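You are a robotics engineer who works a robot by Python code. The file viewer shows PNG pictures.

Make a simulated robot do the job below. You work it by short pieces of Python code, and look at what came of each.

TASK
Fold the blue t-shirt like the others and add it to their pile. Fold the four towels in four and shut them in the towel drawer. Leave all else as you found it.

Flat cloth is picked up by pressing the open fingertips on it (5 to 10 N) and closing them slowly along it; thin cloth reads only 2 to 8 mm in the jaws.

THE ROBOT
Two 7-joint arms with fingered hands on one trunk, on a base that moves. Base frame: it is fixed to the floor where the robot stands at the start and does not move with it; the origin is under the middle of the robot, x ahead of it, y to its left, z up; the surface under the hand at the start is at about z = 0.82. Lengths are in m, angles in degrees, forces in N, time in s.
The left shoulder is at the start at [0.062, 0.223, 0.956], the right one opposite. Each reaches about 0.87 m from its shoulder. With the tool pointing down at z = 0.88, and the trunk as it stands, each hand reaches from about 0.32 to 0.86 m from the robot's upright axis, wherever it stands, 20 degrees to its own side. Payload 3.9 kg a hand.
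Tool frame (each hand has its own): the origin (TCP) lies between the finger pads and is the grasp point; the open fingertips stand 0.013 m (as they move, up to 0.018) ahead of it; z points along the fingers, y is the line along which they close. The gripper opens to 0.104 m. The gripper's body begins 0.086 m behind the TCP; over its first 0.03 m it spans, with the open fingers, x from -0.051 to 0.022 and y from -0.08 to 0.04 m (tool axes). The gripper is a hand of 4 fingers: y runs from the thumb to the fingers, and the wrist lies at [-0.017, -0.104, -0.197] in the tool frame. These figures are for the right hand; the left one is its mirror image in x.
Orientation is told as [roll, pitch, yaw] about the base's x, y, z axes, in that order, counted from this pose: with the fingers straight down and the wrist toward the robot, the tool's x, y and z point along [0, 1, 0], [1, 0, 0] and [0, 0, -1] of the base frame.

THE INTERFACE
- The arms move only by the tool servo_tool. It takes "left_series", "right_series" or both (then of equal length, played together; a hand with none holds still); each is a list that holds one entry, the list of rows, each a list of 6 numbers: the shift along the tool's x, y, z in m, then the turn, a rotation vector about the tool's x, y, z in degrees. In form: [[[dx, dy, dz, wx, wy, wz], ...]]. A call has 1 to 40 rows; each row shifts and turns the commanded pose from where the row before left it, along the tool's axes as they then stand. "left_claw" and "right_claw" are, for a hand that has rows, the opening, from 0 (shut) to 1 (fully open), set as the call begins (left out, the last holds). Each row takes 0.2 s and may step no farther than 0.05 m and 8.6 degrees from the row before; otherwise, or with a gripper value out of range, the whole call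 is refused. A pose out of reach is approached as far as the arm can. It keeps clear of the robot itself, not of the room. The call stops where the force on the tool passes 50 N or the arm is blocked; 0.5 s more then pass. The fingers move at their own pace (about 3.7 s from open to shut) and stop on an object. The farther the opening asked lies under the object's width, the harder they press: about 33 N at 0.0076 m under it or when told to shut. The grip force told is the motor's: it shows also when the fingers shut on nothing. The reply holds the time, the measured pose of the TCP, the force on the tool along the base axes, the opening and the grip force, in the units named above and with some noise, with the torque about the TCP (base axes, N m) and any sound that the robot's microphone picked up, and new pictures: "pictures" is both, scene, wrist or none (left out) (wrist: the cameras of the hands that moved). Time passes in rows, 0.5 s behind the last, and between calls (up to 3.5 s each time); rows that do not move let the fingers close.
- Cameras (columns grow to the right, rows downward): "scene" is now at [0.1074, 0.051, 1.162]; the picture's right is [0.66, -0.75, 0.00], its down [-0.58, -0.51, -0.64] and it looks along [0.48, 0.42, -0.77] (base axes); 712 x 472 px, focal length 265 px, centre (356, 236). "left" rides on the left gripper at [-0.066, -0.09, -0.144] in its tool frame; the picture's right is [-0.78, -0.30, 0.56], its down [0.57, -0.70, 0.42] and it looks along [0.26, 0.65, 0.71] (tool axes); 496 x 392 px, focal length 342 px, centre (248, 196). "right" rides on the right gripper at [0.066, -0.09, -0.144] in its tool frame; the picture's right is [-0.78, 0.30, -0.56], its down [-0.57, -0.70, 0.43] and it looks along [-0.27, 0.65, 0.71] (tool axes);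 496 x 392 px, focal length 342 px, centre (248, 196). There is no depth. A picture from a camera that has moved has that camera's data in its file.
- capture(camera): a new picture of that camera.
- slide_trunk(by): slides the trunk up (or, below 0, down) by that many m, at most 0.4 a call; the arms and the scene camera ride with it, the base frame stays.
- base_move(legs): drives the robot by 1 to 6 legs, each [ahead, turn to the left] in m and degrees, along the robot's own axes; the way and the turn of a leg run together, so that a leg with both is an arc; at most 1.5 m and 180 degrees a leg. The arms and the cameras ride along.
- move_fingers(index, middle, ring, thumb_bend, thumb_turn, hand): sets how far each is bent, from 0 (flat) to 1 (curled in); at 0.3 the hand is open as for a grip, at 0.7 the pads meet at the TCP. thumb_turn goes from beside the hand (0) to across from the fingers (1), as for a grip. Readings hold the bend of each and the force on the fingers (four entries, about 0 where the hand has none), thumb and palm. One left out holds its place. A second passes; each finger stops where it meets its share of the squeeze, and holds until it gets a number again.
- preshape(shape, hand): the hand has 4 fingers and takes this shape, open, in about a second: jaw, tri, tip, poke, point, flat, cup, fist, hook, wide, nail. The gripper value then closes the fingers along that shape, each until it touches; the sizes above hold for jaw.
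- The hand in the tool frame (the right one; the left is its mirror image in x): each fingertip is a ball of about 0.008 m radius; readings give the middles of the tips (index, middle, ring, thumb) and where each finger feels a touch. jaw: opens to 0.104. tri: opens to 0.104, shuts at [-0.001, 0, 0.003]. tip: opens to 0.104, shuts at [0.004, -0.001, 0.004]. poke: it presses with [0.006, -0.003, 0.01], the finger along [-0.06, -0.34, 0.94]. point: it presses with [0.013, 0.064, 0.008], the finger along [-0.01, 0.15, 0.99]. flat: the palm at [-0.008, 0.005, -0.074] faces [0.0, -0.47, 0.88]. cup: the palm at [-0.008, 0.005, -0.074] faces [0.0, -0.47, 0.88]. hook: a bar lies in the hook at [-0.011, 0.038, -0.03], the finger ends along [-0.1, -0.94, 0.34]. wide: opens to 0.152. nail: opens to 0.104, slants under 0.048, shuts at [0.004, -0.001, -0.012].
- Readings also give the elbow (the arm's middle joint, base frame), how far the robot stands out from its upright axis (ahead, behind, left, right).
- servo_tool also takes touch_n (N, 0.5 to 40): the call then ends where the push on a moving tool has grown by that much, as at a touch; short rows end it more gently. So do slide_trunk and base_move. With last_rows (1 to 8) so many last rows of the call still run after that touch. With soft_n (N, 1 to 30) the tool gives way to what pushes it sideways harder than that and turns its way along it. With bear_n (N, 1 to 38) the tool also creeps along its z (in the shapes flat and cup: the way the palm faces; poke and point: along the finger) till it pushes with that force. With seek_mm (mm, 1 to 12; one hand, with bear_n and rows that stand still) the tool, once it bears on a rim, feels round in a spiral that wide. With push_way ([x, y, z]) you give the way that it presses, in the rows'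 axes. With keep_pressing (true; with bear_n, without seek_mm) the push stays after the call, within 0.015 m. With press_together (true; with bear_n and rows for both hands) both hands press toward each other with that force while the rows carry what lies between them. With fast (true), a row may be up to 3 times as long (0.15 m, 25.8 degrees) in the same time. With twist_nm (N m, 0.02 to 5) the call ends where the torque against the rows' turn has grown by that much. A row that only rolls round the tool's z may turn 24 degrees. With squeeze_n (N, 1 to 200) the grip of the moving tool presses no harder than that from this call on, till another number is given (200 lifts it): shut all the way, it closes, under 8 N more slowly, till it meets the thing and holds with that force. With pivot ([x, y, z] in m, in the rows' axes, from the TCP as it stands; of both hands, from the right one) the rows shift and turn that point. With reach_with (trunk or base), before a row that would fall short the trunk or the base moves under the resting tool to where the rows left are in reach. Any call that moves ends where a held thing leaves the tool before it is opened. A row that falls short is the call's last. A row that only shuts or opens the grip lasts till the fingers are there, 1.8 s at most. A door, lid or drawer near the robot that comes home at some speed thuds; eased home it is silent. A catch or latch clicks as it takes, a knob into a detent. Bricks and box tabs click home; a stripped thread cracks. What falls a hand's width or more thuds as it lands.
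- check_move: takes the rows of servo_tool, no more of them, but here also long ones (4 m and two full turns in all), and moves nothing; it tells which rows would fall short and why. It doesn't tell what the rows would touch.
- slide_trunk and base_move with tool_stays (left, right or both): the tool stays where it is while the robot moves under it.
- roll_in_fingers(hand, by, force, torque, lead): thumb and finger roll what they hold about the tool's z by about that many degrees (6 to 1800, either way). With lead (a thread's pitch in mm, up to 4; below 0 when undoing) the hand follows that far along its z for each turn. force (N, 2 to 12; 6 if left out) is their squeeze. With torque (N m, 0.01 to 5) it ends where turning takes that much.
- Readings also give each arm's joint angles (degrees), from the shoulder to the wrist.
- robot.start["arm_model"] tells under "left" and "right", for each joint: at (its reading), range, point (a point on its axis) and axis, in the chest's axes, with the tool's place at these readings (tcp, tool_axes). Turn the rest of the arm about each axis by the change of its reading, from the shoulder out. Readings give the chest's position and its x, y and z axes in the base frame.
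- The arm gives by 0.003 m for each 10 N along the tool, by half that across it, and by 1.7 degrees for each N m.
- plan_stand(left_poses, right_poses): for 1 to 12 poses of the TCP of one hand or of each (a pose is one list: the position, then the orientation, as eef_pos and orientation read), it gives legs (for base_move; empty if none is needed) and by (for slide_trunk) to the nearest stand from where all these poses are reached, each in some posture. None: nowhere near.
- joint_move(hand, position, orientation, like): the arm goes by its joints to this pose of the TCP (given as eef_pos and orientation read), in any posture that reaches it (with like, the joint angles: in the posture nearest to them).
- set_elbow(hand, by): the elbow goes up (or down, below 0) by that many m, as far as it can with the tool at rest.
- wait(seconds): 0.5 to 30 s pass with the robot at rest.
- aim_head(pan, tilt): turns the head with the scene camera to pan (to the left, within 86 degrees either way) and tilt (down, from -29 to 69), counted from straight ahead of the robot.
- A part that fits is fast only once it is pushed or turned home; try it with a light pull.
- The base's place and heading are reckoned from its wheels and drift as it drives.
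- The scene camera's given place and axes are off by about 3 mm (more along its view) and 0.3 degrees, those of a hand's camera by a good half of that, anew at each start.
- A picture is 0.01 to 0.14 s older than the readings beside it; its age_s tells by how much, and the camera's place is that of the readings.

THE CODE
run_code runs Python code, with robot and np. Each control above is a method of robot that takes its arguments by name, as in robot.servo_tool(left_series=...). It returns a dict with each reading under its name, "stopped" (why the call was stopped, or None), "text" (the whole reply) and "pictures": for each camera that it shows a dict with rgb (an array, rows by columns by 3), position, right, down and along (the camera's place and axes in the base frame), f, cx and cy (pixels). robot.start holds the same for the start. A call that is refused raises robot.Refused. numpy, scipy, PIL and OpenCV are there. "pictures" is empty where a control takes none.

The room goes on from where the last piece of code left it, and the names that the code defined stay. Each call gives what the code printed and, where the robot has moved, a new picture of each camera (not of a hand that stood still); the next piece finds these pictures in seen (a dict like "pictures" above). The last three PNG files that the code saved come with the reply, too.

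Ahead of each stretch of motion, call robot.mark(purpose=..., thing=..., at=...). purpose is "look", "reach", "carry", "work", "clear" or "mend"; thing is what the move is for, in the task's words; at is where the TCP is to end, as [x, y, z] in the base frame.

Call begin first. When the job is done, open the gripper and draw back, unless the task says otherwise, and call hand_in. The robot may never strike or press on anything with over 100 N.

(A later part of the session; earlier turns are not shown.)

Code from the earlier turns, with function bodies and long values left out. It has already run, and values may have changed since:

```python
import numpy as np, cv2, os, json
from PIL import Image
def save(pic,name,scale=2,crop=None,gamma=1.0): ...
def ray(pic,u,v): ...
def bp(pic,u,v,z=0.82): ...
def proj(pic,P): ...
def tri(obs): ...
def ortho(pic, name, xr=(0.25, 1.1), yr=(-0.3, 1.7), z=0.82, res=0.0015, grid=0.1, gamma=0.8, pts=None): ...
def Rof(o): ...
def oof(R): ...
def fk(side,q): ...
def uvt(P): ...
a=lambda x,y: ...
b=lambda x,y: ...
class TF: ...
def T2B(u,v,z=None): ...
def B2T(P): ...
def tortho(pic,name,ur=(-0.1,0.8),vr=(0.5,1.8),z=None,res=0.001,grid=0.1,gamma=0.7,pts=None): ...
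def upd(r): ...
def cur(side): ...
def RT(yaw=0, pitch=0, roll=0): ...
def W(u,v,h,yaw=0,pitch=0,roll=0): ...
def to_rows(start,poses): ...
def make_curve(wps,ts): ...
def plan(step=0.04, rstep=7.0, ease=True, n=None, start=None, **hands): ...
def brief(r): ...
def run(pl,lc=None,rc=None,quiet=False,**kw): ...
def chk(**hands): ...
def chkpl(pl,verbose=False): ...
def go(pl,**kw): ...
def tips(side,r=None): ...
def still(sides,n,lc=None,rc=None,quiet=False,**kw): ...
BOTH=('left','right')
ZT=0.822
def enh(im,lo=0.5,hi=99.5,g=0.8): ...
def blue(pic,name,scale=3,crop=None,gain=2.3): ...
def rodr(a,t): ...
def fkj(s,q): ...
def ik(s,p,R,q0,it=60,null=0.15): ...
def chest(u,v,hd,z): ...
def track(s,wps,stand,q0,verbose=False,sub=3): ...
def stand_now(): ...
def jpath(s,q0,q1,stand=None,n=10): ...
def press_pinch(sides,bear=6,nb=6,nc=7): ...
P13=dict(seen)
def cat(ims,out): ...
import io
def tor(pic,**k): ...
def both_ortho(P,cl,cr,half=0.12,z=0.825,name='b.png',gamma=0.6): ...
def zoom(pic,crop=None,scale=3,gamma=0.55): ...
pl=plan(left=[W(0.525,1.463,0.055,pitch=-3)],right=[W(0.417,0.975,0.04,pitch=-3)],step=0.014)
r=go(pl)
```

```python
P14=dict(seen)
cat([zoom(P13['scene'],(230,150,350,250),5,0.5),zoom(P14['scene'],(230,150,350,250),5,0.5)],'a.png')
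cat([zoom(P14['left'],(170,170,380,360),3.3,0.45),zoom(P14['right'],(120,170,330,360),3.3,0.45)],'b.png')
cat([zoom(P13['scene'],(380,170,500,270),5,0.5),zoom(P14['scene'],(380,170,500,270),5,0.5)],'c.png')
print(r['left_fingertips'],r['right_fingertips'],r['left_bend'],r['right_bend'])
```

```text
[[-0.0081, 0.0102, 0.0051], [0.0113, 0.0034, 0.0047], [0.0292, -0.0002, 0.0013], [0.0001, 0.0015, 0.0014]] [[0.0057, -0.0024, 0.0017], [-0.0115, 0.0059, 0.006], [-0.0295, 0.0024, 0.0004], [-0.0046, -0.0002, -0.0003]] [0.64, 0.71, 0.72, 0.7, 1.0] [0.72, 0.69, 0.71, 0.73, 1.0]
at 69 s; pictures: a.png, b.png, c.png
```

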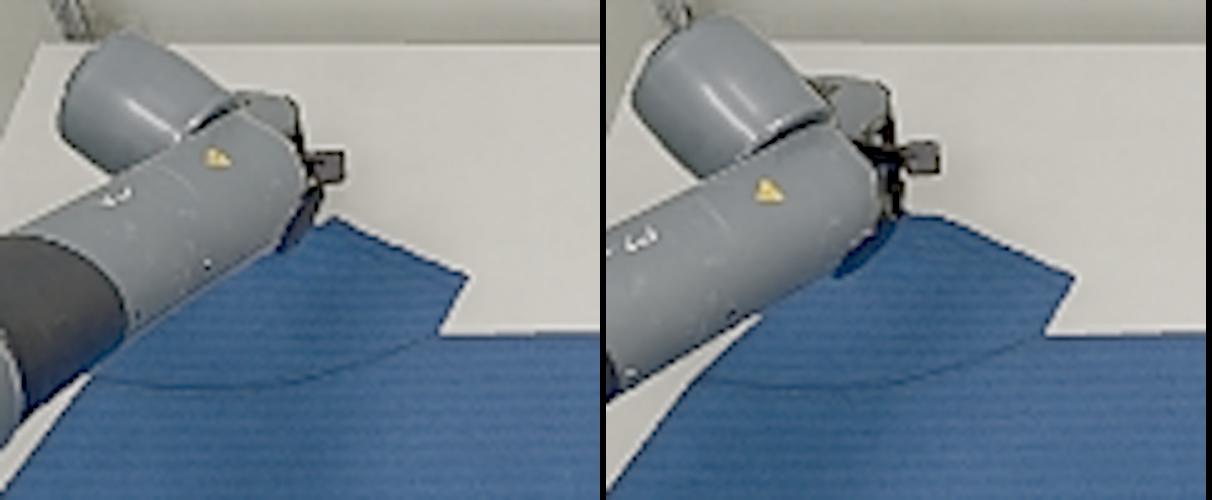

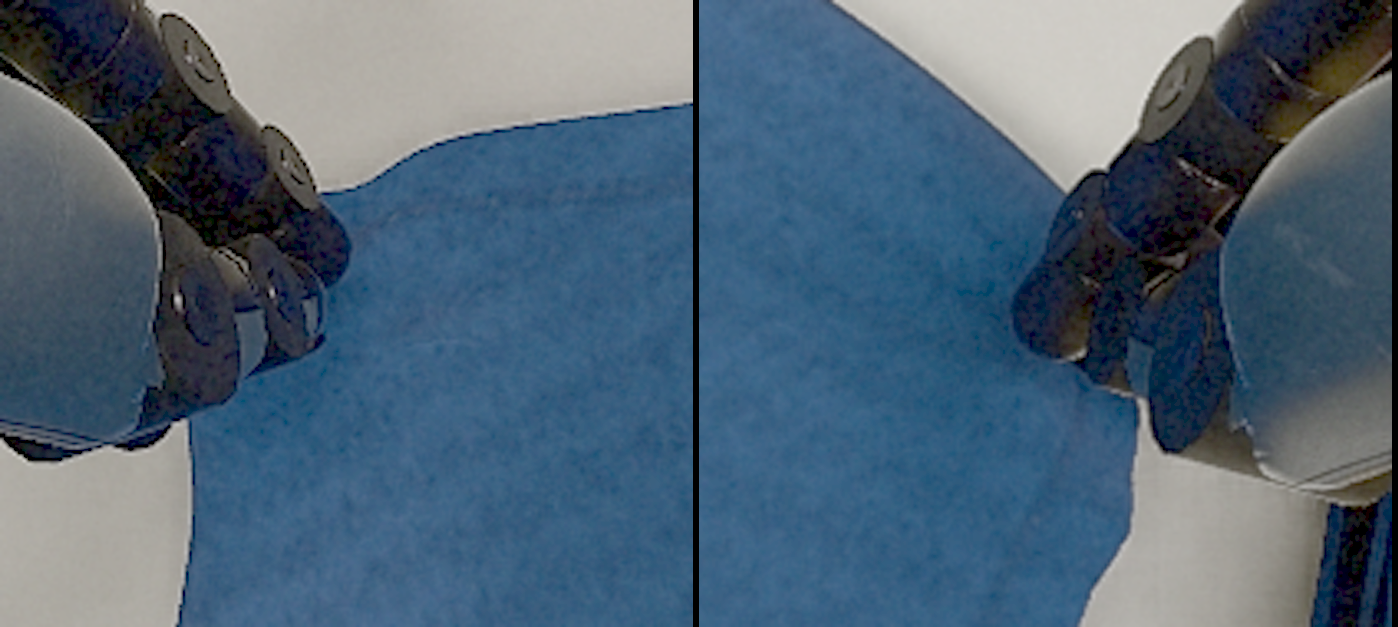

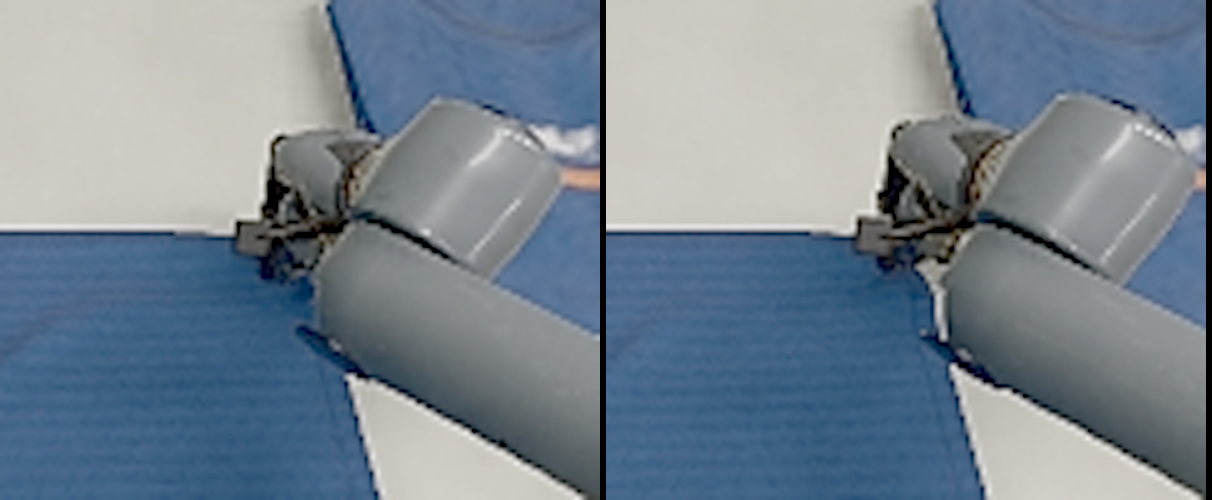

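```python
k=dict(ur=(0.3,0.54),vr=(0.88,1.12),res=0.0005,grid=0.02,z=0.825,gamma=0.5)
cat([tor(P13['right'],**k),tor(P14['right'],**k),tor(P14['scene'],**k)],'a.png')
k=dict(ur=(0.40,0.64),vr=(1.33,1.57),res=0.0005,grid=0.02,z=0.825,gamma=0.5)
cat([tor(P13['left'],**k),tor(P14['left'],**k),tor(P14['scene'],**k)],'b.png')
```

```text
at 69 s; pictures: a.png, b.png
```

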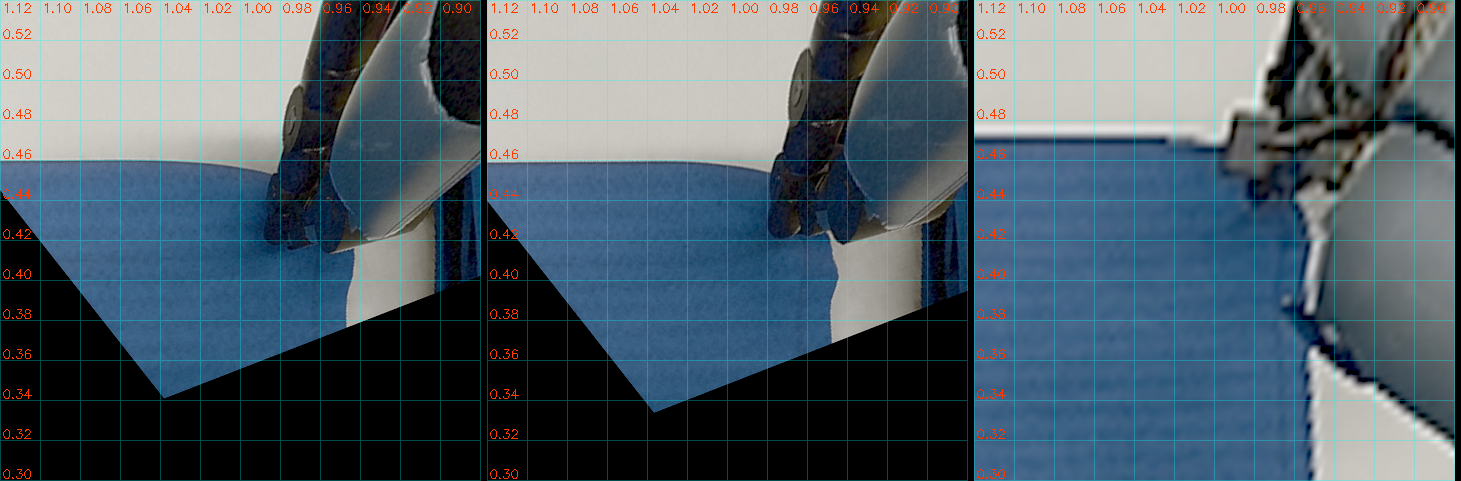

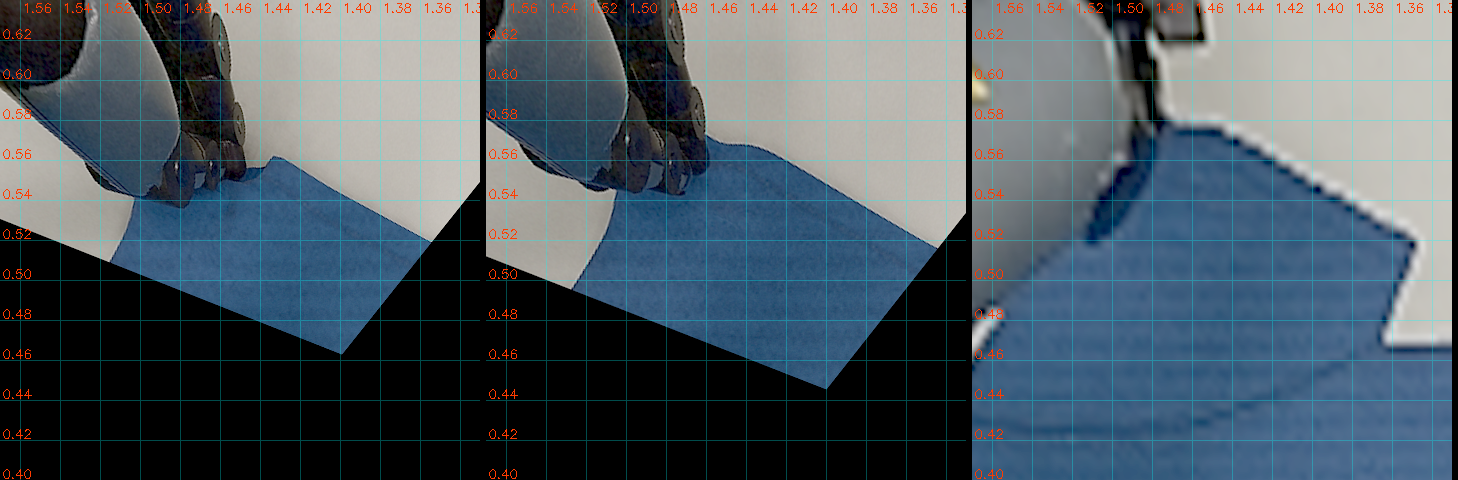

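```python
robot.mark(purpose="mend",thing="blue t-shirt (grip far sleeve and hem corner anew)",at=list(T2B(0.418,0.98,ZT+0.012)))
pl=plan(left=[W(0.532,1.463,0.036)],right=[W(0.418,0.98,0.032)],n=9,ease=False)
r=go(pl,lc=0.5,rc=0.5)
P15={**robot.capture(camera='left')['pictures'],**robot.capture(camera='right')['pictures']}
both_ortho(P15,(0.53,1.46),(0.42,1.0))
```

```text
t=71.1 stopped=None
 L uvh=[0.5324 1.463  0.0355] rpy=[ 0.  -0.3 -0.1] F=[-0.5, 0.2, 0.3] w=0.0525 g=0.1 ff=[0.0, 0.0, 0.0, 0.0, 0.1, 0.1] q=[ 48  32 -58  54  36 -40  43] elb=[0.1  1.56 1.15]
 R uvh=[0.4181 0.9797 0.0318] rpy=[-0.1 -0.2 -0.3] F=[-0.5, -0.3, 0.1] w=0.0522 g=0.0 ff=[0.0, 0.0, 0.2, 0.1, 0.1, 0.1] q=[ 27  49 -51  88  23 -47  54] elb=[0.   0.82 1.14]
 base uv=[-0.21   1.236] hd=0.0 chest z=1.304
  | left joints allow a turn about the tool's z of: [20.0, -50.0]
  | right joints allow a turn about the tool's z of: [120.0, -90.0]
at 71 s; pictures: scene, right, left, b.png
```

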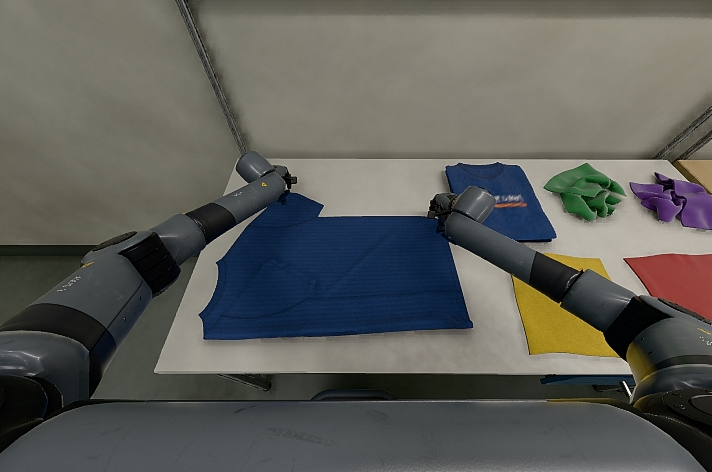

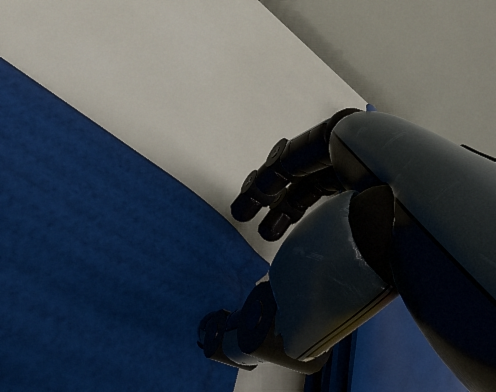

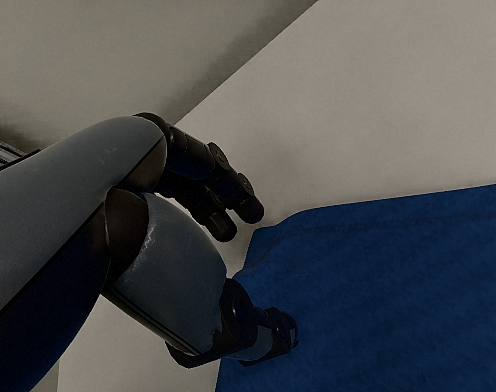

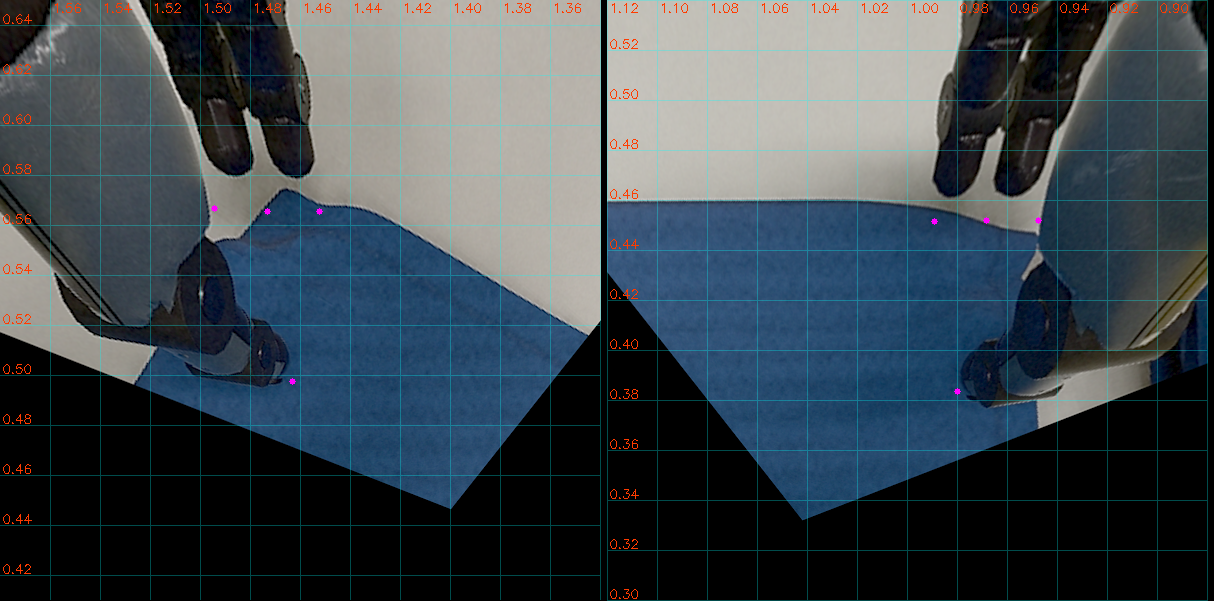

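```python
pl=plan(left=[W(0.528,1.463,0.016)],right=[W(0.417,0.98,0.016)],n=3,ease=False)
r=go(pl,rc=0.43)
r=press_pinch(BOTH,bear=7,nb=5,nc=8)
print(r['left_fingertips'],r['right_fingertips'])
P16={**robot.capture(camera='left')['pictures'],**robot.capture(camera='right')['pictures'],**robot.capture(camera='scene')['pictures']}
tortho(P16['scene'],'a.png',vr=(0.85,1.75),ur=(-0.05,0.65),grid=0.05,res=0.0007,z=0.828,gamma=0.55)
cat([zoom(P16['left'],(170,170,380,360),3.3,0.45),zoom(P16['right'],(120,170,330,360),3.3,0.45)],'b.png')
```

```text
t=72.1 stopped=None
 L uvh=[0.5278 1.4633 0.0169] rpy=[ 0.   0.2 -0.1] F=[-0.2, 0.1, 0.0] w=0.0525 g=0.1 ff=[0.0, 0.0, 0.0, 0.0, 0.0, 0.0] q=[ 47  30 -59  50  36 -38  42] elb=[0.1  1.55 1.15]
 R uvh=[0.4163 0.9812 0.0161] rpy=[-0.1  0.3  0.3] F=[-0.6, -0.8, 0.4] w=0.0444 g=0.0 ff=[0.0, 0.0, 0.1, 0.1, 0.0, 0.0] q=[ 27  48 -52  86  23 -45  54] elb=[0.   0.83 1.13]
 base uv=[-0.21   1.236] hd=0.0 chest z=1.304
  | left joints allow a turn about the tool's z of: [20.0, -50.0]
  | right joints allow a turn about the tool's z of: [110.0, -30.0]
t=73.4 stopped=None
 L uvh=[0.5275 1.4629 0.0087] rpy=[ 0.   0.1 -0.1] F=[-0.9, 0.1, 5.4] w=0.0525 g=0.1 ff=[0.1, 0.0, 0.0, 0.1, 0.1, 0.0] q=[ 48  28 -59  47  37 -36  42] elb=[0.1  1.54 1.14]
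 R uvh=[0.4165 0.9804 0.009 ] rpy=[-0.1  0.1  0.3] F=[0.2, -0.7, 7.1] w=0.0444 g=0.1 ff=[0.0, 0.0, 0.1, 0.0, 0.1, 0.0] q=[ 27  47 -52  84  23 -44  53] elb=[0.01 0.83 1.13]
 base uv=[-0.21   1.236] hd=0.0 chest z=1.305
  | left joints allow a turn about the tool's z of: [20.0, -40.0]
  | right joints allow a turn about the tool's z of: [110.0, -30.0]
left [[0.5606 1.4525 0.8266]
 [0.5608 1.4733 0.8265]
 [0.5618 1.4942 0.8306]
 [0.4928 1.463  0.8276]]
right [[0.4464 0.9898 0.8271]
 [0.4466 0.9694 0.8266]
 [0.4469 0.9487 0.8299]
 [0.3859 0.9803 0.8276]]
t=77.6 stopped=None
 L uvh=[0.5274 1.4626 0.0092] rpy=[ 0.1  0.  -0.1] F=[-0.5, -0.2, 6.9] w=0.0000 g=33.5 ff=[0.0, 0.0, 0.0, 0.0, 0.0, 0.0] q=[ 48  28 -59  47  36 -36  42] elb=[0.1  1.54 1.14]
 R uvh=[0.4165 0.9809 0.0098] rpy=[-0.2 -0.1  0.3] F=[-1.2, -1.2, 6.9] w=0.0000 g=32.8 ff=[0.1, 0.0, 0.0, 0.0, 0.1, 0.1] q=[ 26  47 -52  84  22 -44  54] elb=[0.01 0.83 1.13]
 base uv=[-0.21   1.236] hd=0.0 chest z=1.304
  | left joints allow a turn about the tool's z of: [20.0, -40.0]
  | right joints allow a turn about the tool's z of: [110.0, -30.0]
[[-0.0073, 0.0028, 0.0038], [0.0114, 0.002, 0.005], [0.0293, 0.0004, 0.0002], [-0.0005, -0.0101, 0.0036]] [[0.0067, 0.0047, 0.0047], [-0.0112, 0.0044, 0.0048], [-0.0287, -0.0001, 0.0008], [-0.0006, -0.0104, 0.003]]
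at 78 s; pictures: scene, right, left, a.png, b.png
```

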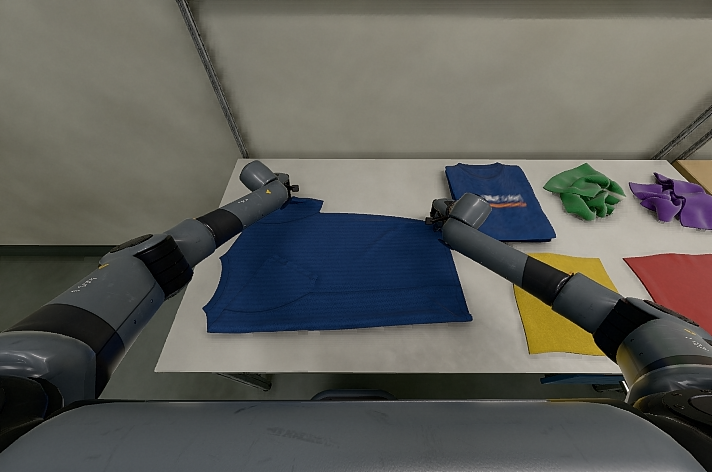

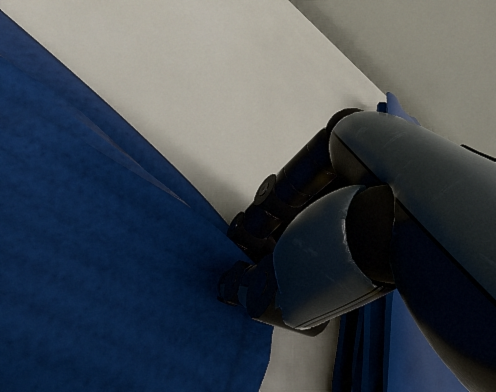

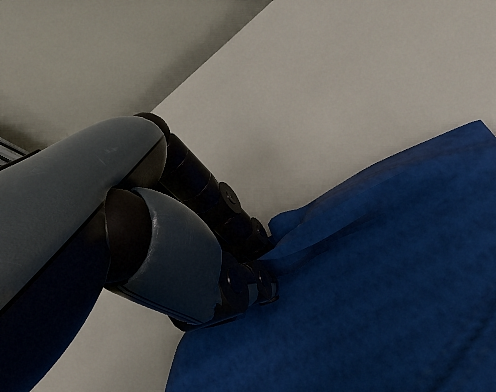

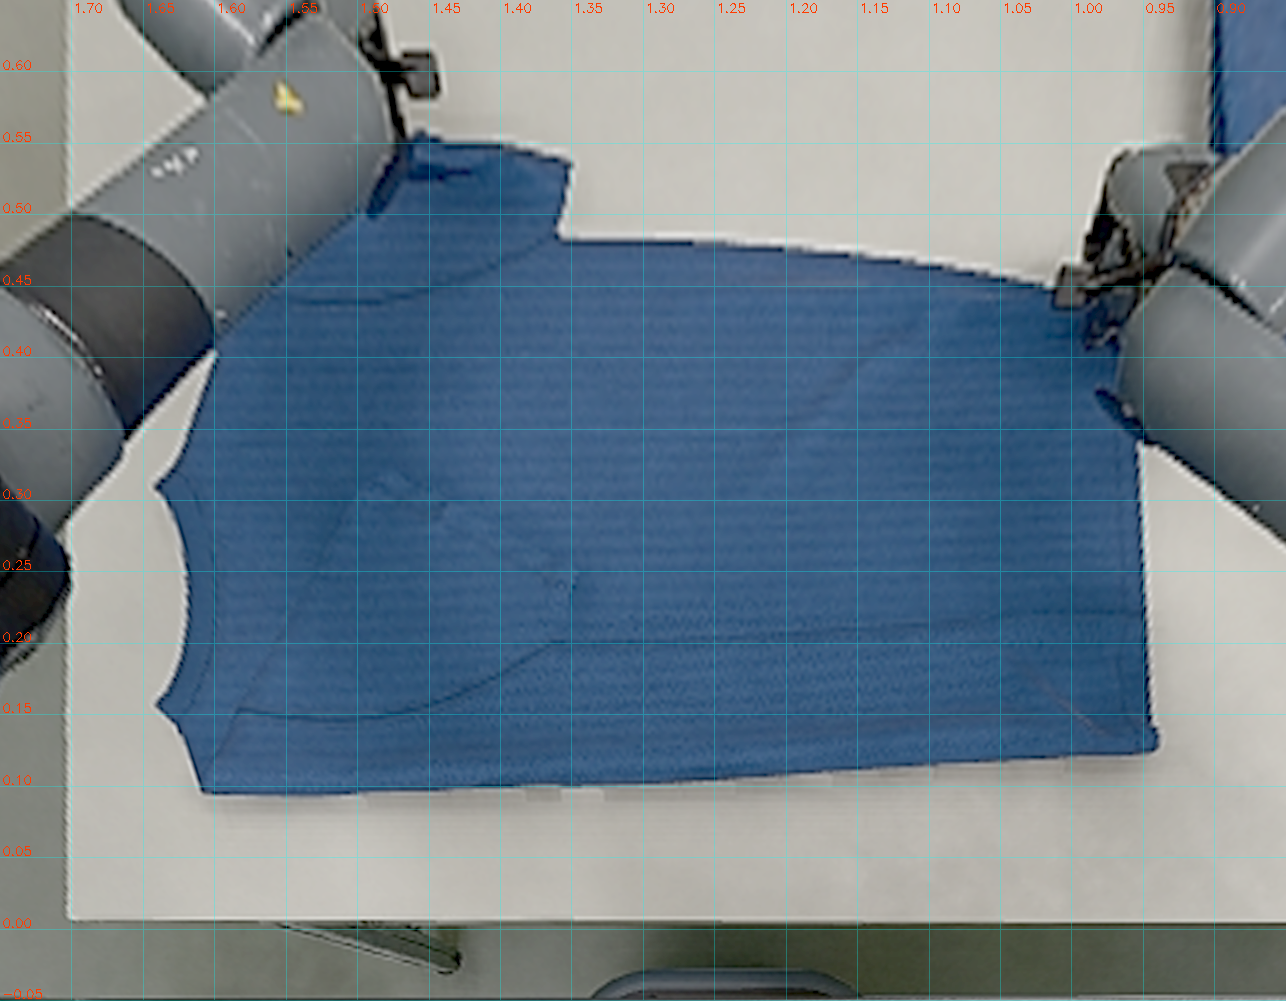

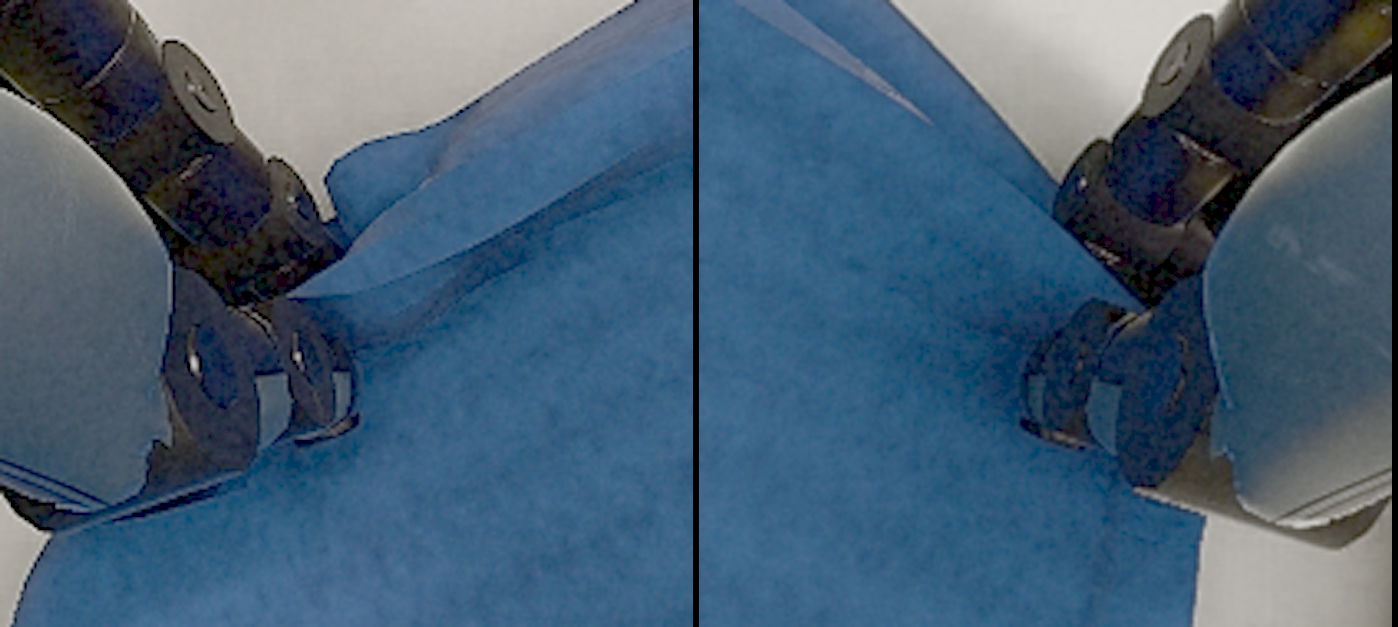

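```python
robot.mark(purpose="work",thing="blue t-shirt (fold far side in)",at=list(T2B(0.345,0.978,ZT+0.025)))
L=[W(0.505,1.463,0.06,pitch=-2),W(0.43,1.464,0.135,pitch=-8),W(0.35,1.466,0.145,pitch=-15),W(0.275,1.468,0.10,pitch=-24),W(0.222,1.47,0.032,pitch=-30)]
Rr=[W(0.413,0.98,0.035,pitch=-2),W(0.395,0.979,0.058,pitch=-8),W(0.372,0.978,0.06,pitch=-15),W(0.355,0.978,0.048,pitch=-24),W(0.345,0.978,0.026,pitch=-30)]
pl=plan(left=L,right=Rr,step=0.024)
r=go(pl)
def snap(*cams):
    P={}
    for c in cams or ('scene','left','right'): P.update(robot.capture(camera=c)['pictures'])
    return P
P17=snap()
tortho(P17['scene'],'a.png',vr=(0.85,1.75),ur=(-0.05,0.55),grid=0.05,res=0.0007,z=0.828,gamma=0.55)
```

```text
t=82.0 stopped=None
 L uvh=[0.2219 1.4703 0.0278] rpy=[ -0.1 -29.7   0. ] F=[0.4, -0.4, 0.6] w=0.0000 g=33.3 ff=[0.0, 0.0, 0.0, 0.1, 0.1, 0.0] q=[-23  49 -36 107 -69 -32 111] elb=[-0.22  1.66  1.11]
 R uvh=[0.3451 0.9775 0.0213] rpy=[  0.5 -29.8  -0.3] F=[-0.6, 0.4, 0.4] w=0.0000 g=33.1 ff=[0.0, 0.1, 0.1, 0.0, 0.0, 0.0] q=[-10  30 -24  90 -53 -17  85] elb=[-0.16  0.88  1.05]
 base uv=[-0.21   1.236] hd=0.0 chest z=1.305
  | left joints allow a turn about the tool's z of: [120.0, -110.0]
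  | right joints allow a turn about the tool's z of: [80.0, -330.0]
at 82 s; pictures: scene, right, left, a.png
```

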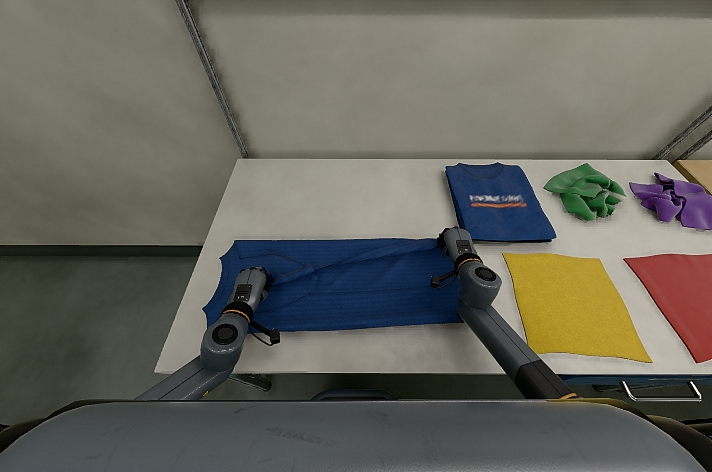

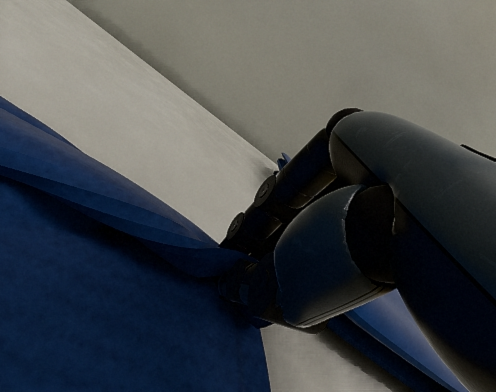

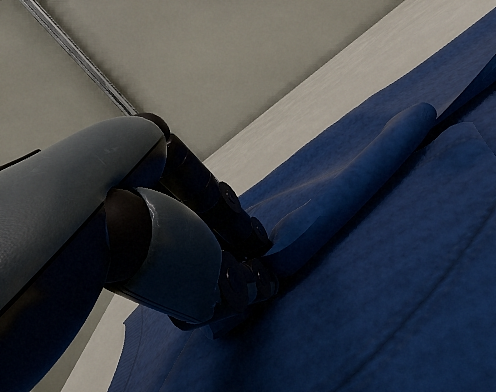

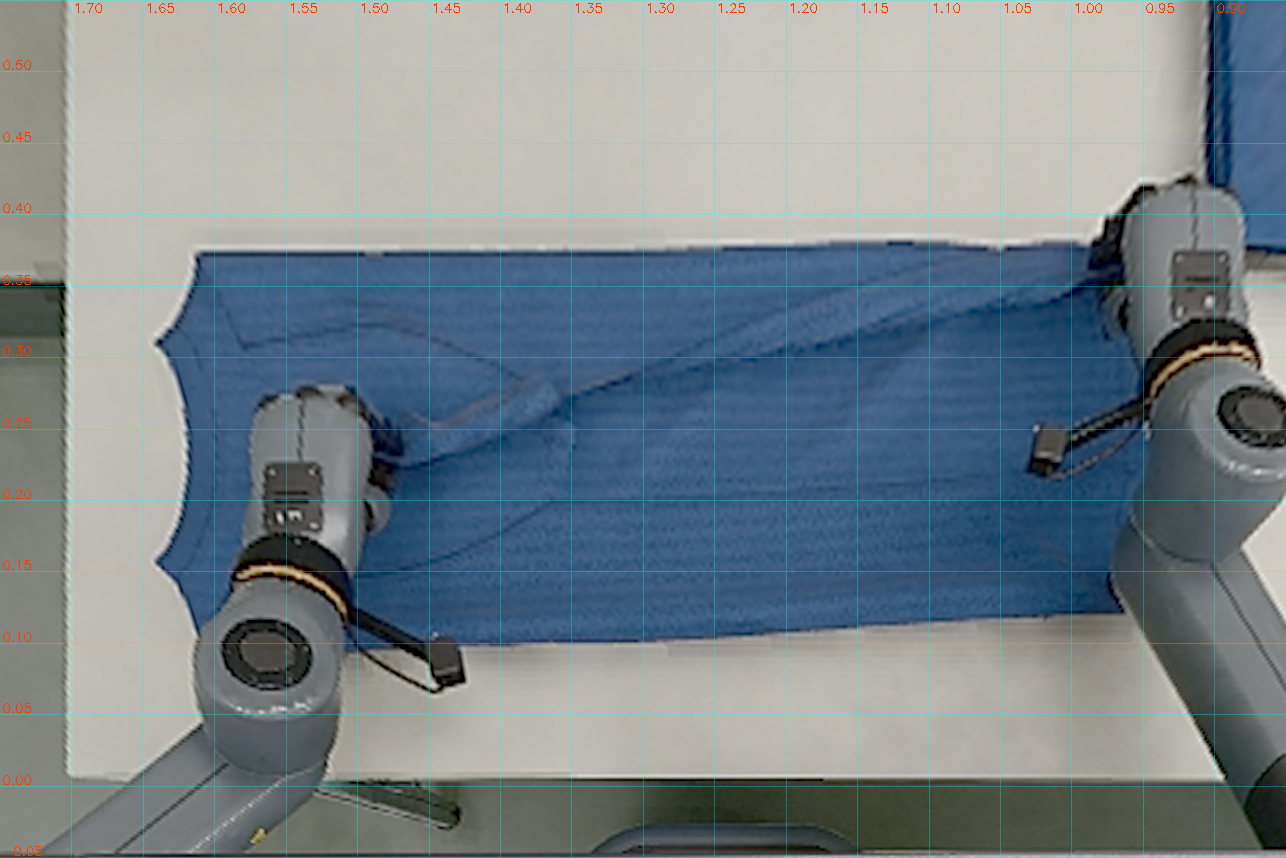

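```python
robot.mark(purpose="clear",thing="blue t-shirt",at=list(T2B(0.335,0.978,ZT+0.04)))
pl=plan(left=[W(0.215,1.47,0.042,pitch=-12)],right=[W(0.335,0.978,0.037,pitch=-12)],n=8,ease=False)
r=go(pl,lc=0.42,rc=0.42)
P18=snap()
tortho(P18['scene'],'a.png',vr=(0.85,1.75),ur=(-0.05,0.55),grid=0.05,res=0.0007,z=0.828,gamma=0.55)
cat([zoom(P18['left'],(170,100,496,392),2.2,0.45),zoom(P18['right'],(0,100,326,392),2.2,0.45)],'b.png')
both_ortho(P18,(0.25,1.43),(0.33,1.03),z=0.835,name='c.png',gamma=0.45)
```

```text
t=84.0 stopped=None
 L uvh=[0.2145 1.4694 0.0427] rpy=[ -0.1 -12.3  -0.2] F=[-0.2, -0.1, 0.3] w=0.0441 g=0.0 ff=[0.0, 0.1, 0.1, 0.1, 0.0, 0.1] q=[-14  60 -43 122 -25 -45  82] elb=[-0.18  1.7   1.14]
 R uvh=[0.3351 0.9787 0.0376] rpy=[ -0.3 -11.9   0. ] F=[-0.2, 0.1, -0.2] w=0.0429 g=0.2 ff=[0.1, 0.0, 0.1, 0.0, 0.1, 0.1] q=[  4  53 -42 105  -6 -41  69] elb=[-0.1   0.8   1.12]
 base uv=[-0.21   1.236] hd=0.0 chest z=1.305
  | left joints allow a turn about the tool's z of: [340.0, -120.0]
  | right joints allow a turn about the tool's z of: [180.0, -340.0]
at 84 s; pictures: scene, right, left, a.png, b.png, c.png
```

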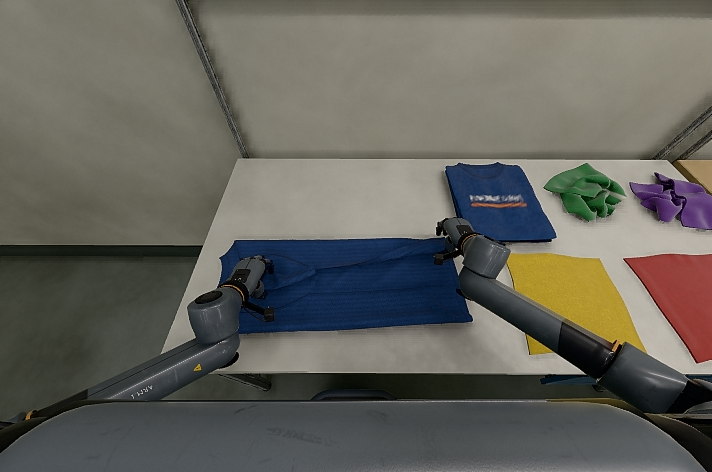

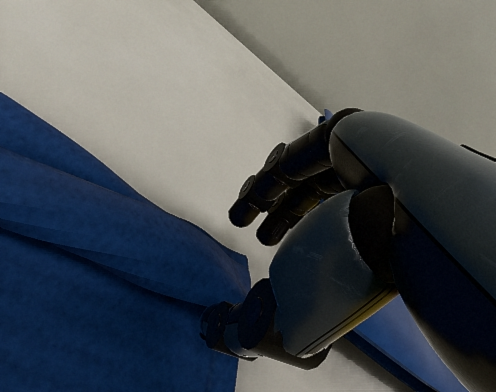

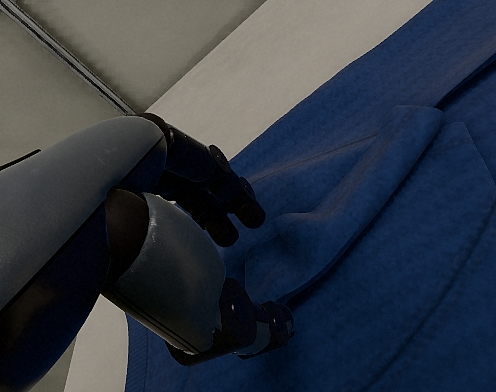

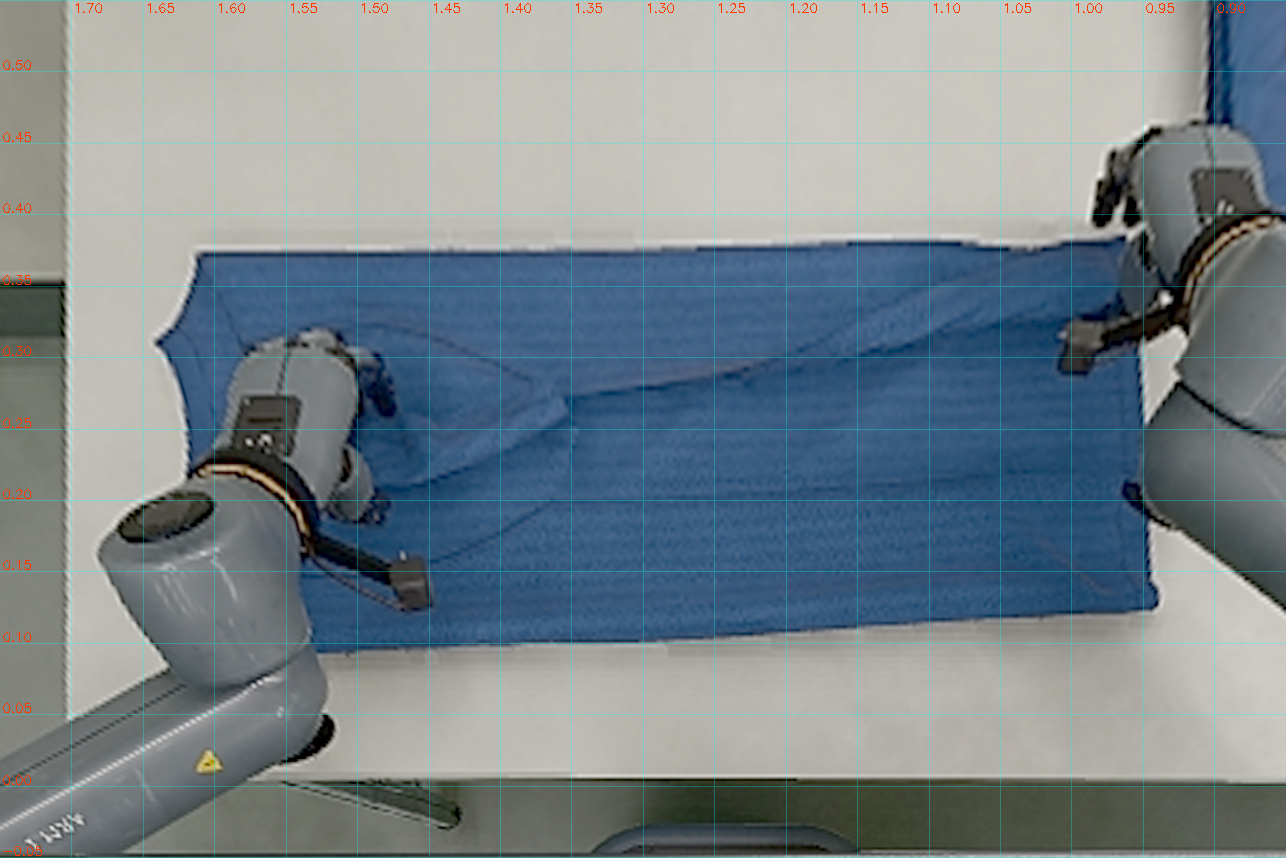

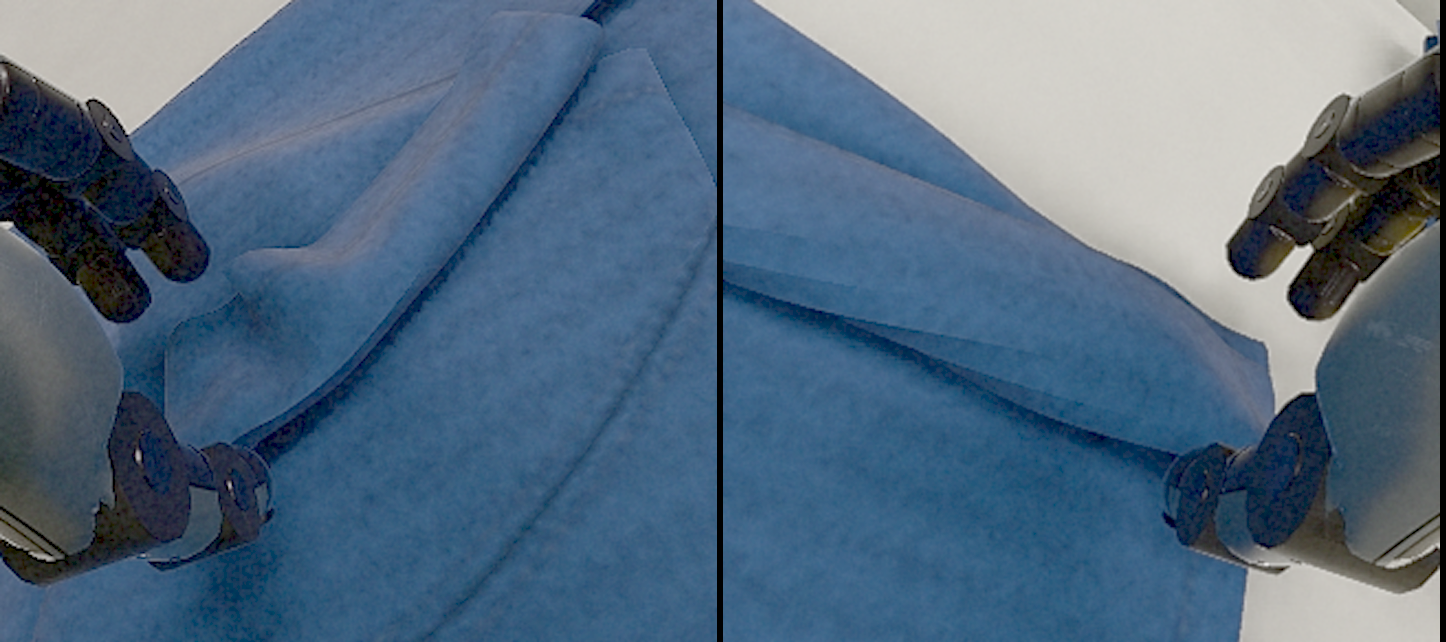

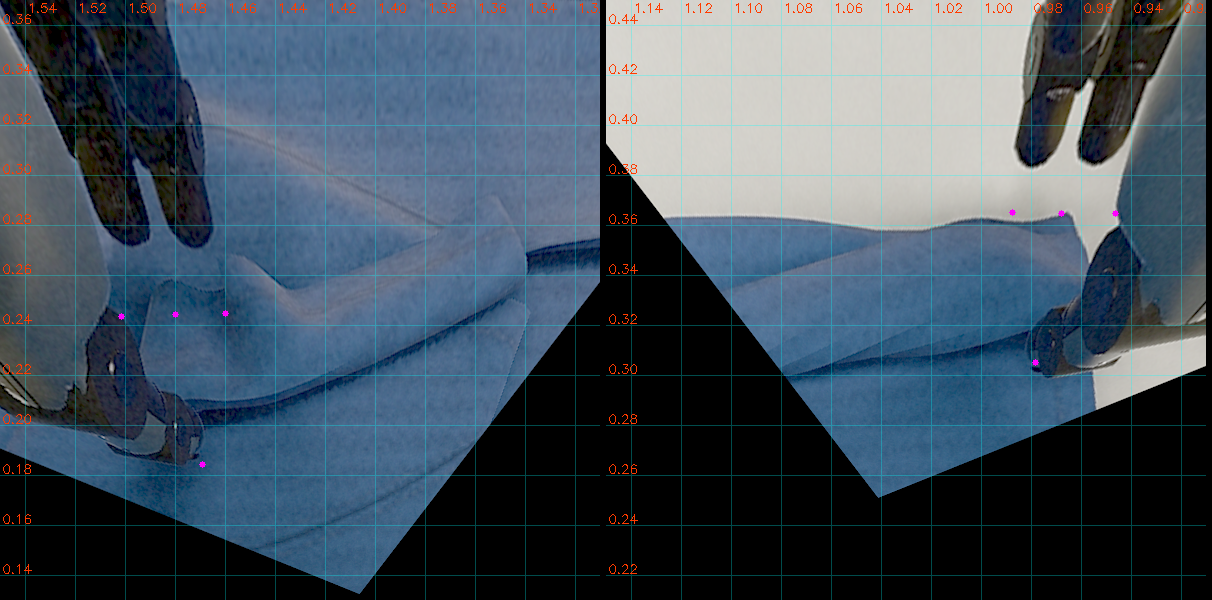

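```python
robot.mark(purpose="work",thing="blue t-shirt (smooth the folded-in side)",at=list(T2B(0.257,0.99,ZT+0.032)))
L=[W(0.243,1.464,0.052,pitch=12),W(0.246,1.462,0.036,pitch=20),W(0.145,1.462,0.036,pitch=20),W(0.135,1.47,0.085,pitch=12)]
Rr=[W(0.337,0.988,0.05,pitch=12),W(0.337,0.992,0.032,pitch=20),W(0.258,0.992,0.031,pitch=20),W(0.245,1.0,0.085,pitch=12)]
pl=plan(left=L,right=Rr,step=0.016)
r=go(pl)
P19=snap()
tortho(P19['scene'],'a.png',vr=(0.85,1.75),ur=(-0.05,0.55),grid=0.05,res=0.0007,z=0.828,gamma=0.55)
cat([zoom(P19['left'],None,1.5,0.45),zoom(P19['right'],None,1.5,0.45)],'b.png')
```

```text
t=87.8 stopped=None
 L uvh=[0.1351 1.4699 0.0845] rpy=[ 0.1 12.2  0.3] F=[-0.3, 0.4, 0.2] w=0.0444 g=0.1 ff=[0.0, 0.0, 0.0, 0.0, 0.1, 0.0] q=[ -8  78 -44 142  15 -63  72] elb=[-0.14  1.74  1.22]
 R uvh=[0.2448 0.9991 0.0854] rpy=[ 0.  11.8 -0.3] F=[-0.7, -0.2, -0.1] w=0.0426 g=0.1 ff=[0.0, 0.0, 0.1, 0.0, 0.1, 0.0] q=[ 11  69 -46 127  30 -64  63] elb=[-0.08  0.76  1.19]
 base uv=[-0.21   1.236] hd=0.0 chest z=1.304
  | left joints allow a turn about the tool's z of: [250.0, -90.0]
  | right joints allow a turn about the tool's z of: [110.0, -230.0]
at 88 s; pictures: scene, right, left, a.png, b.png
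```

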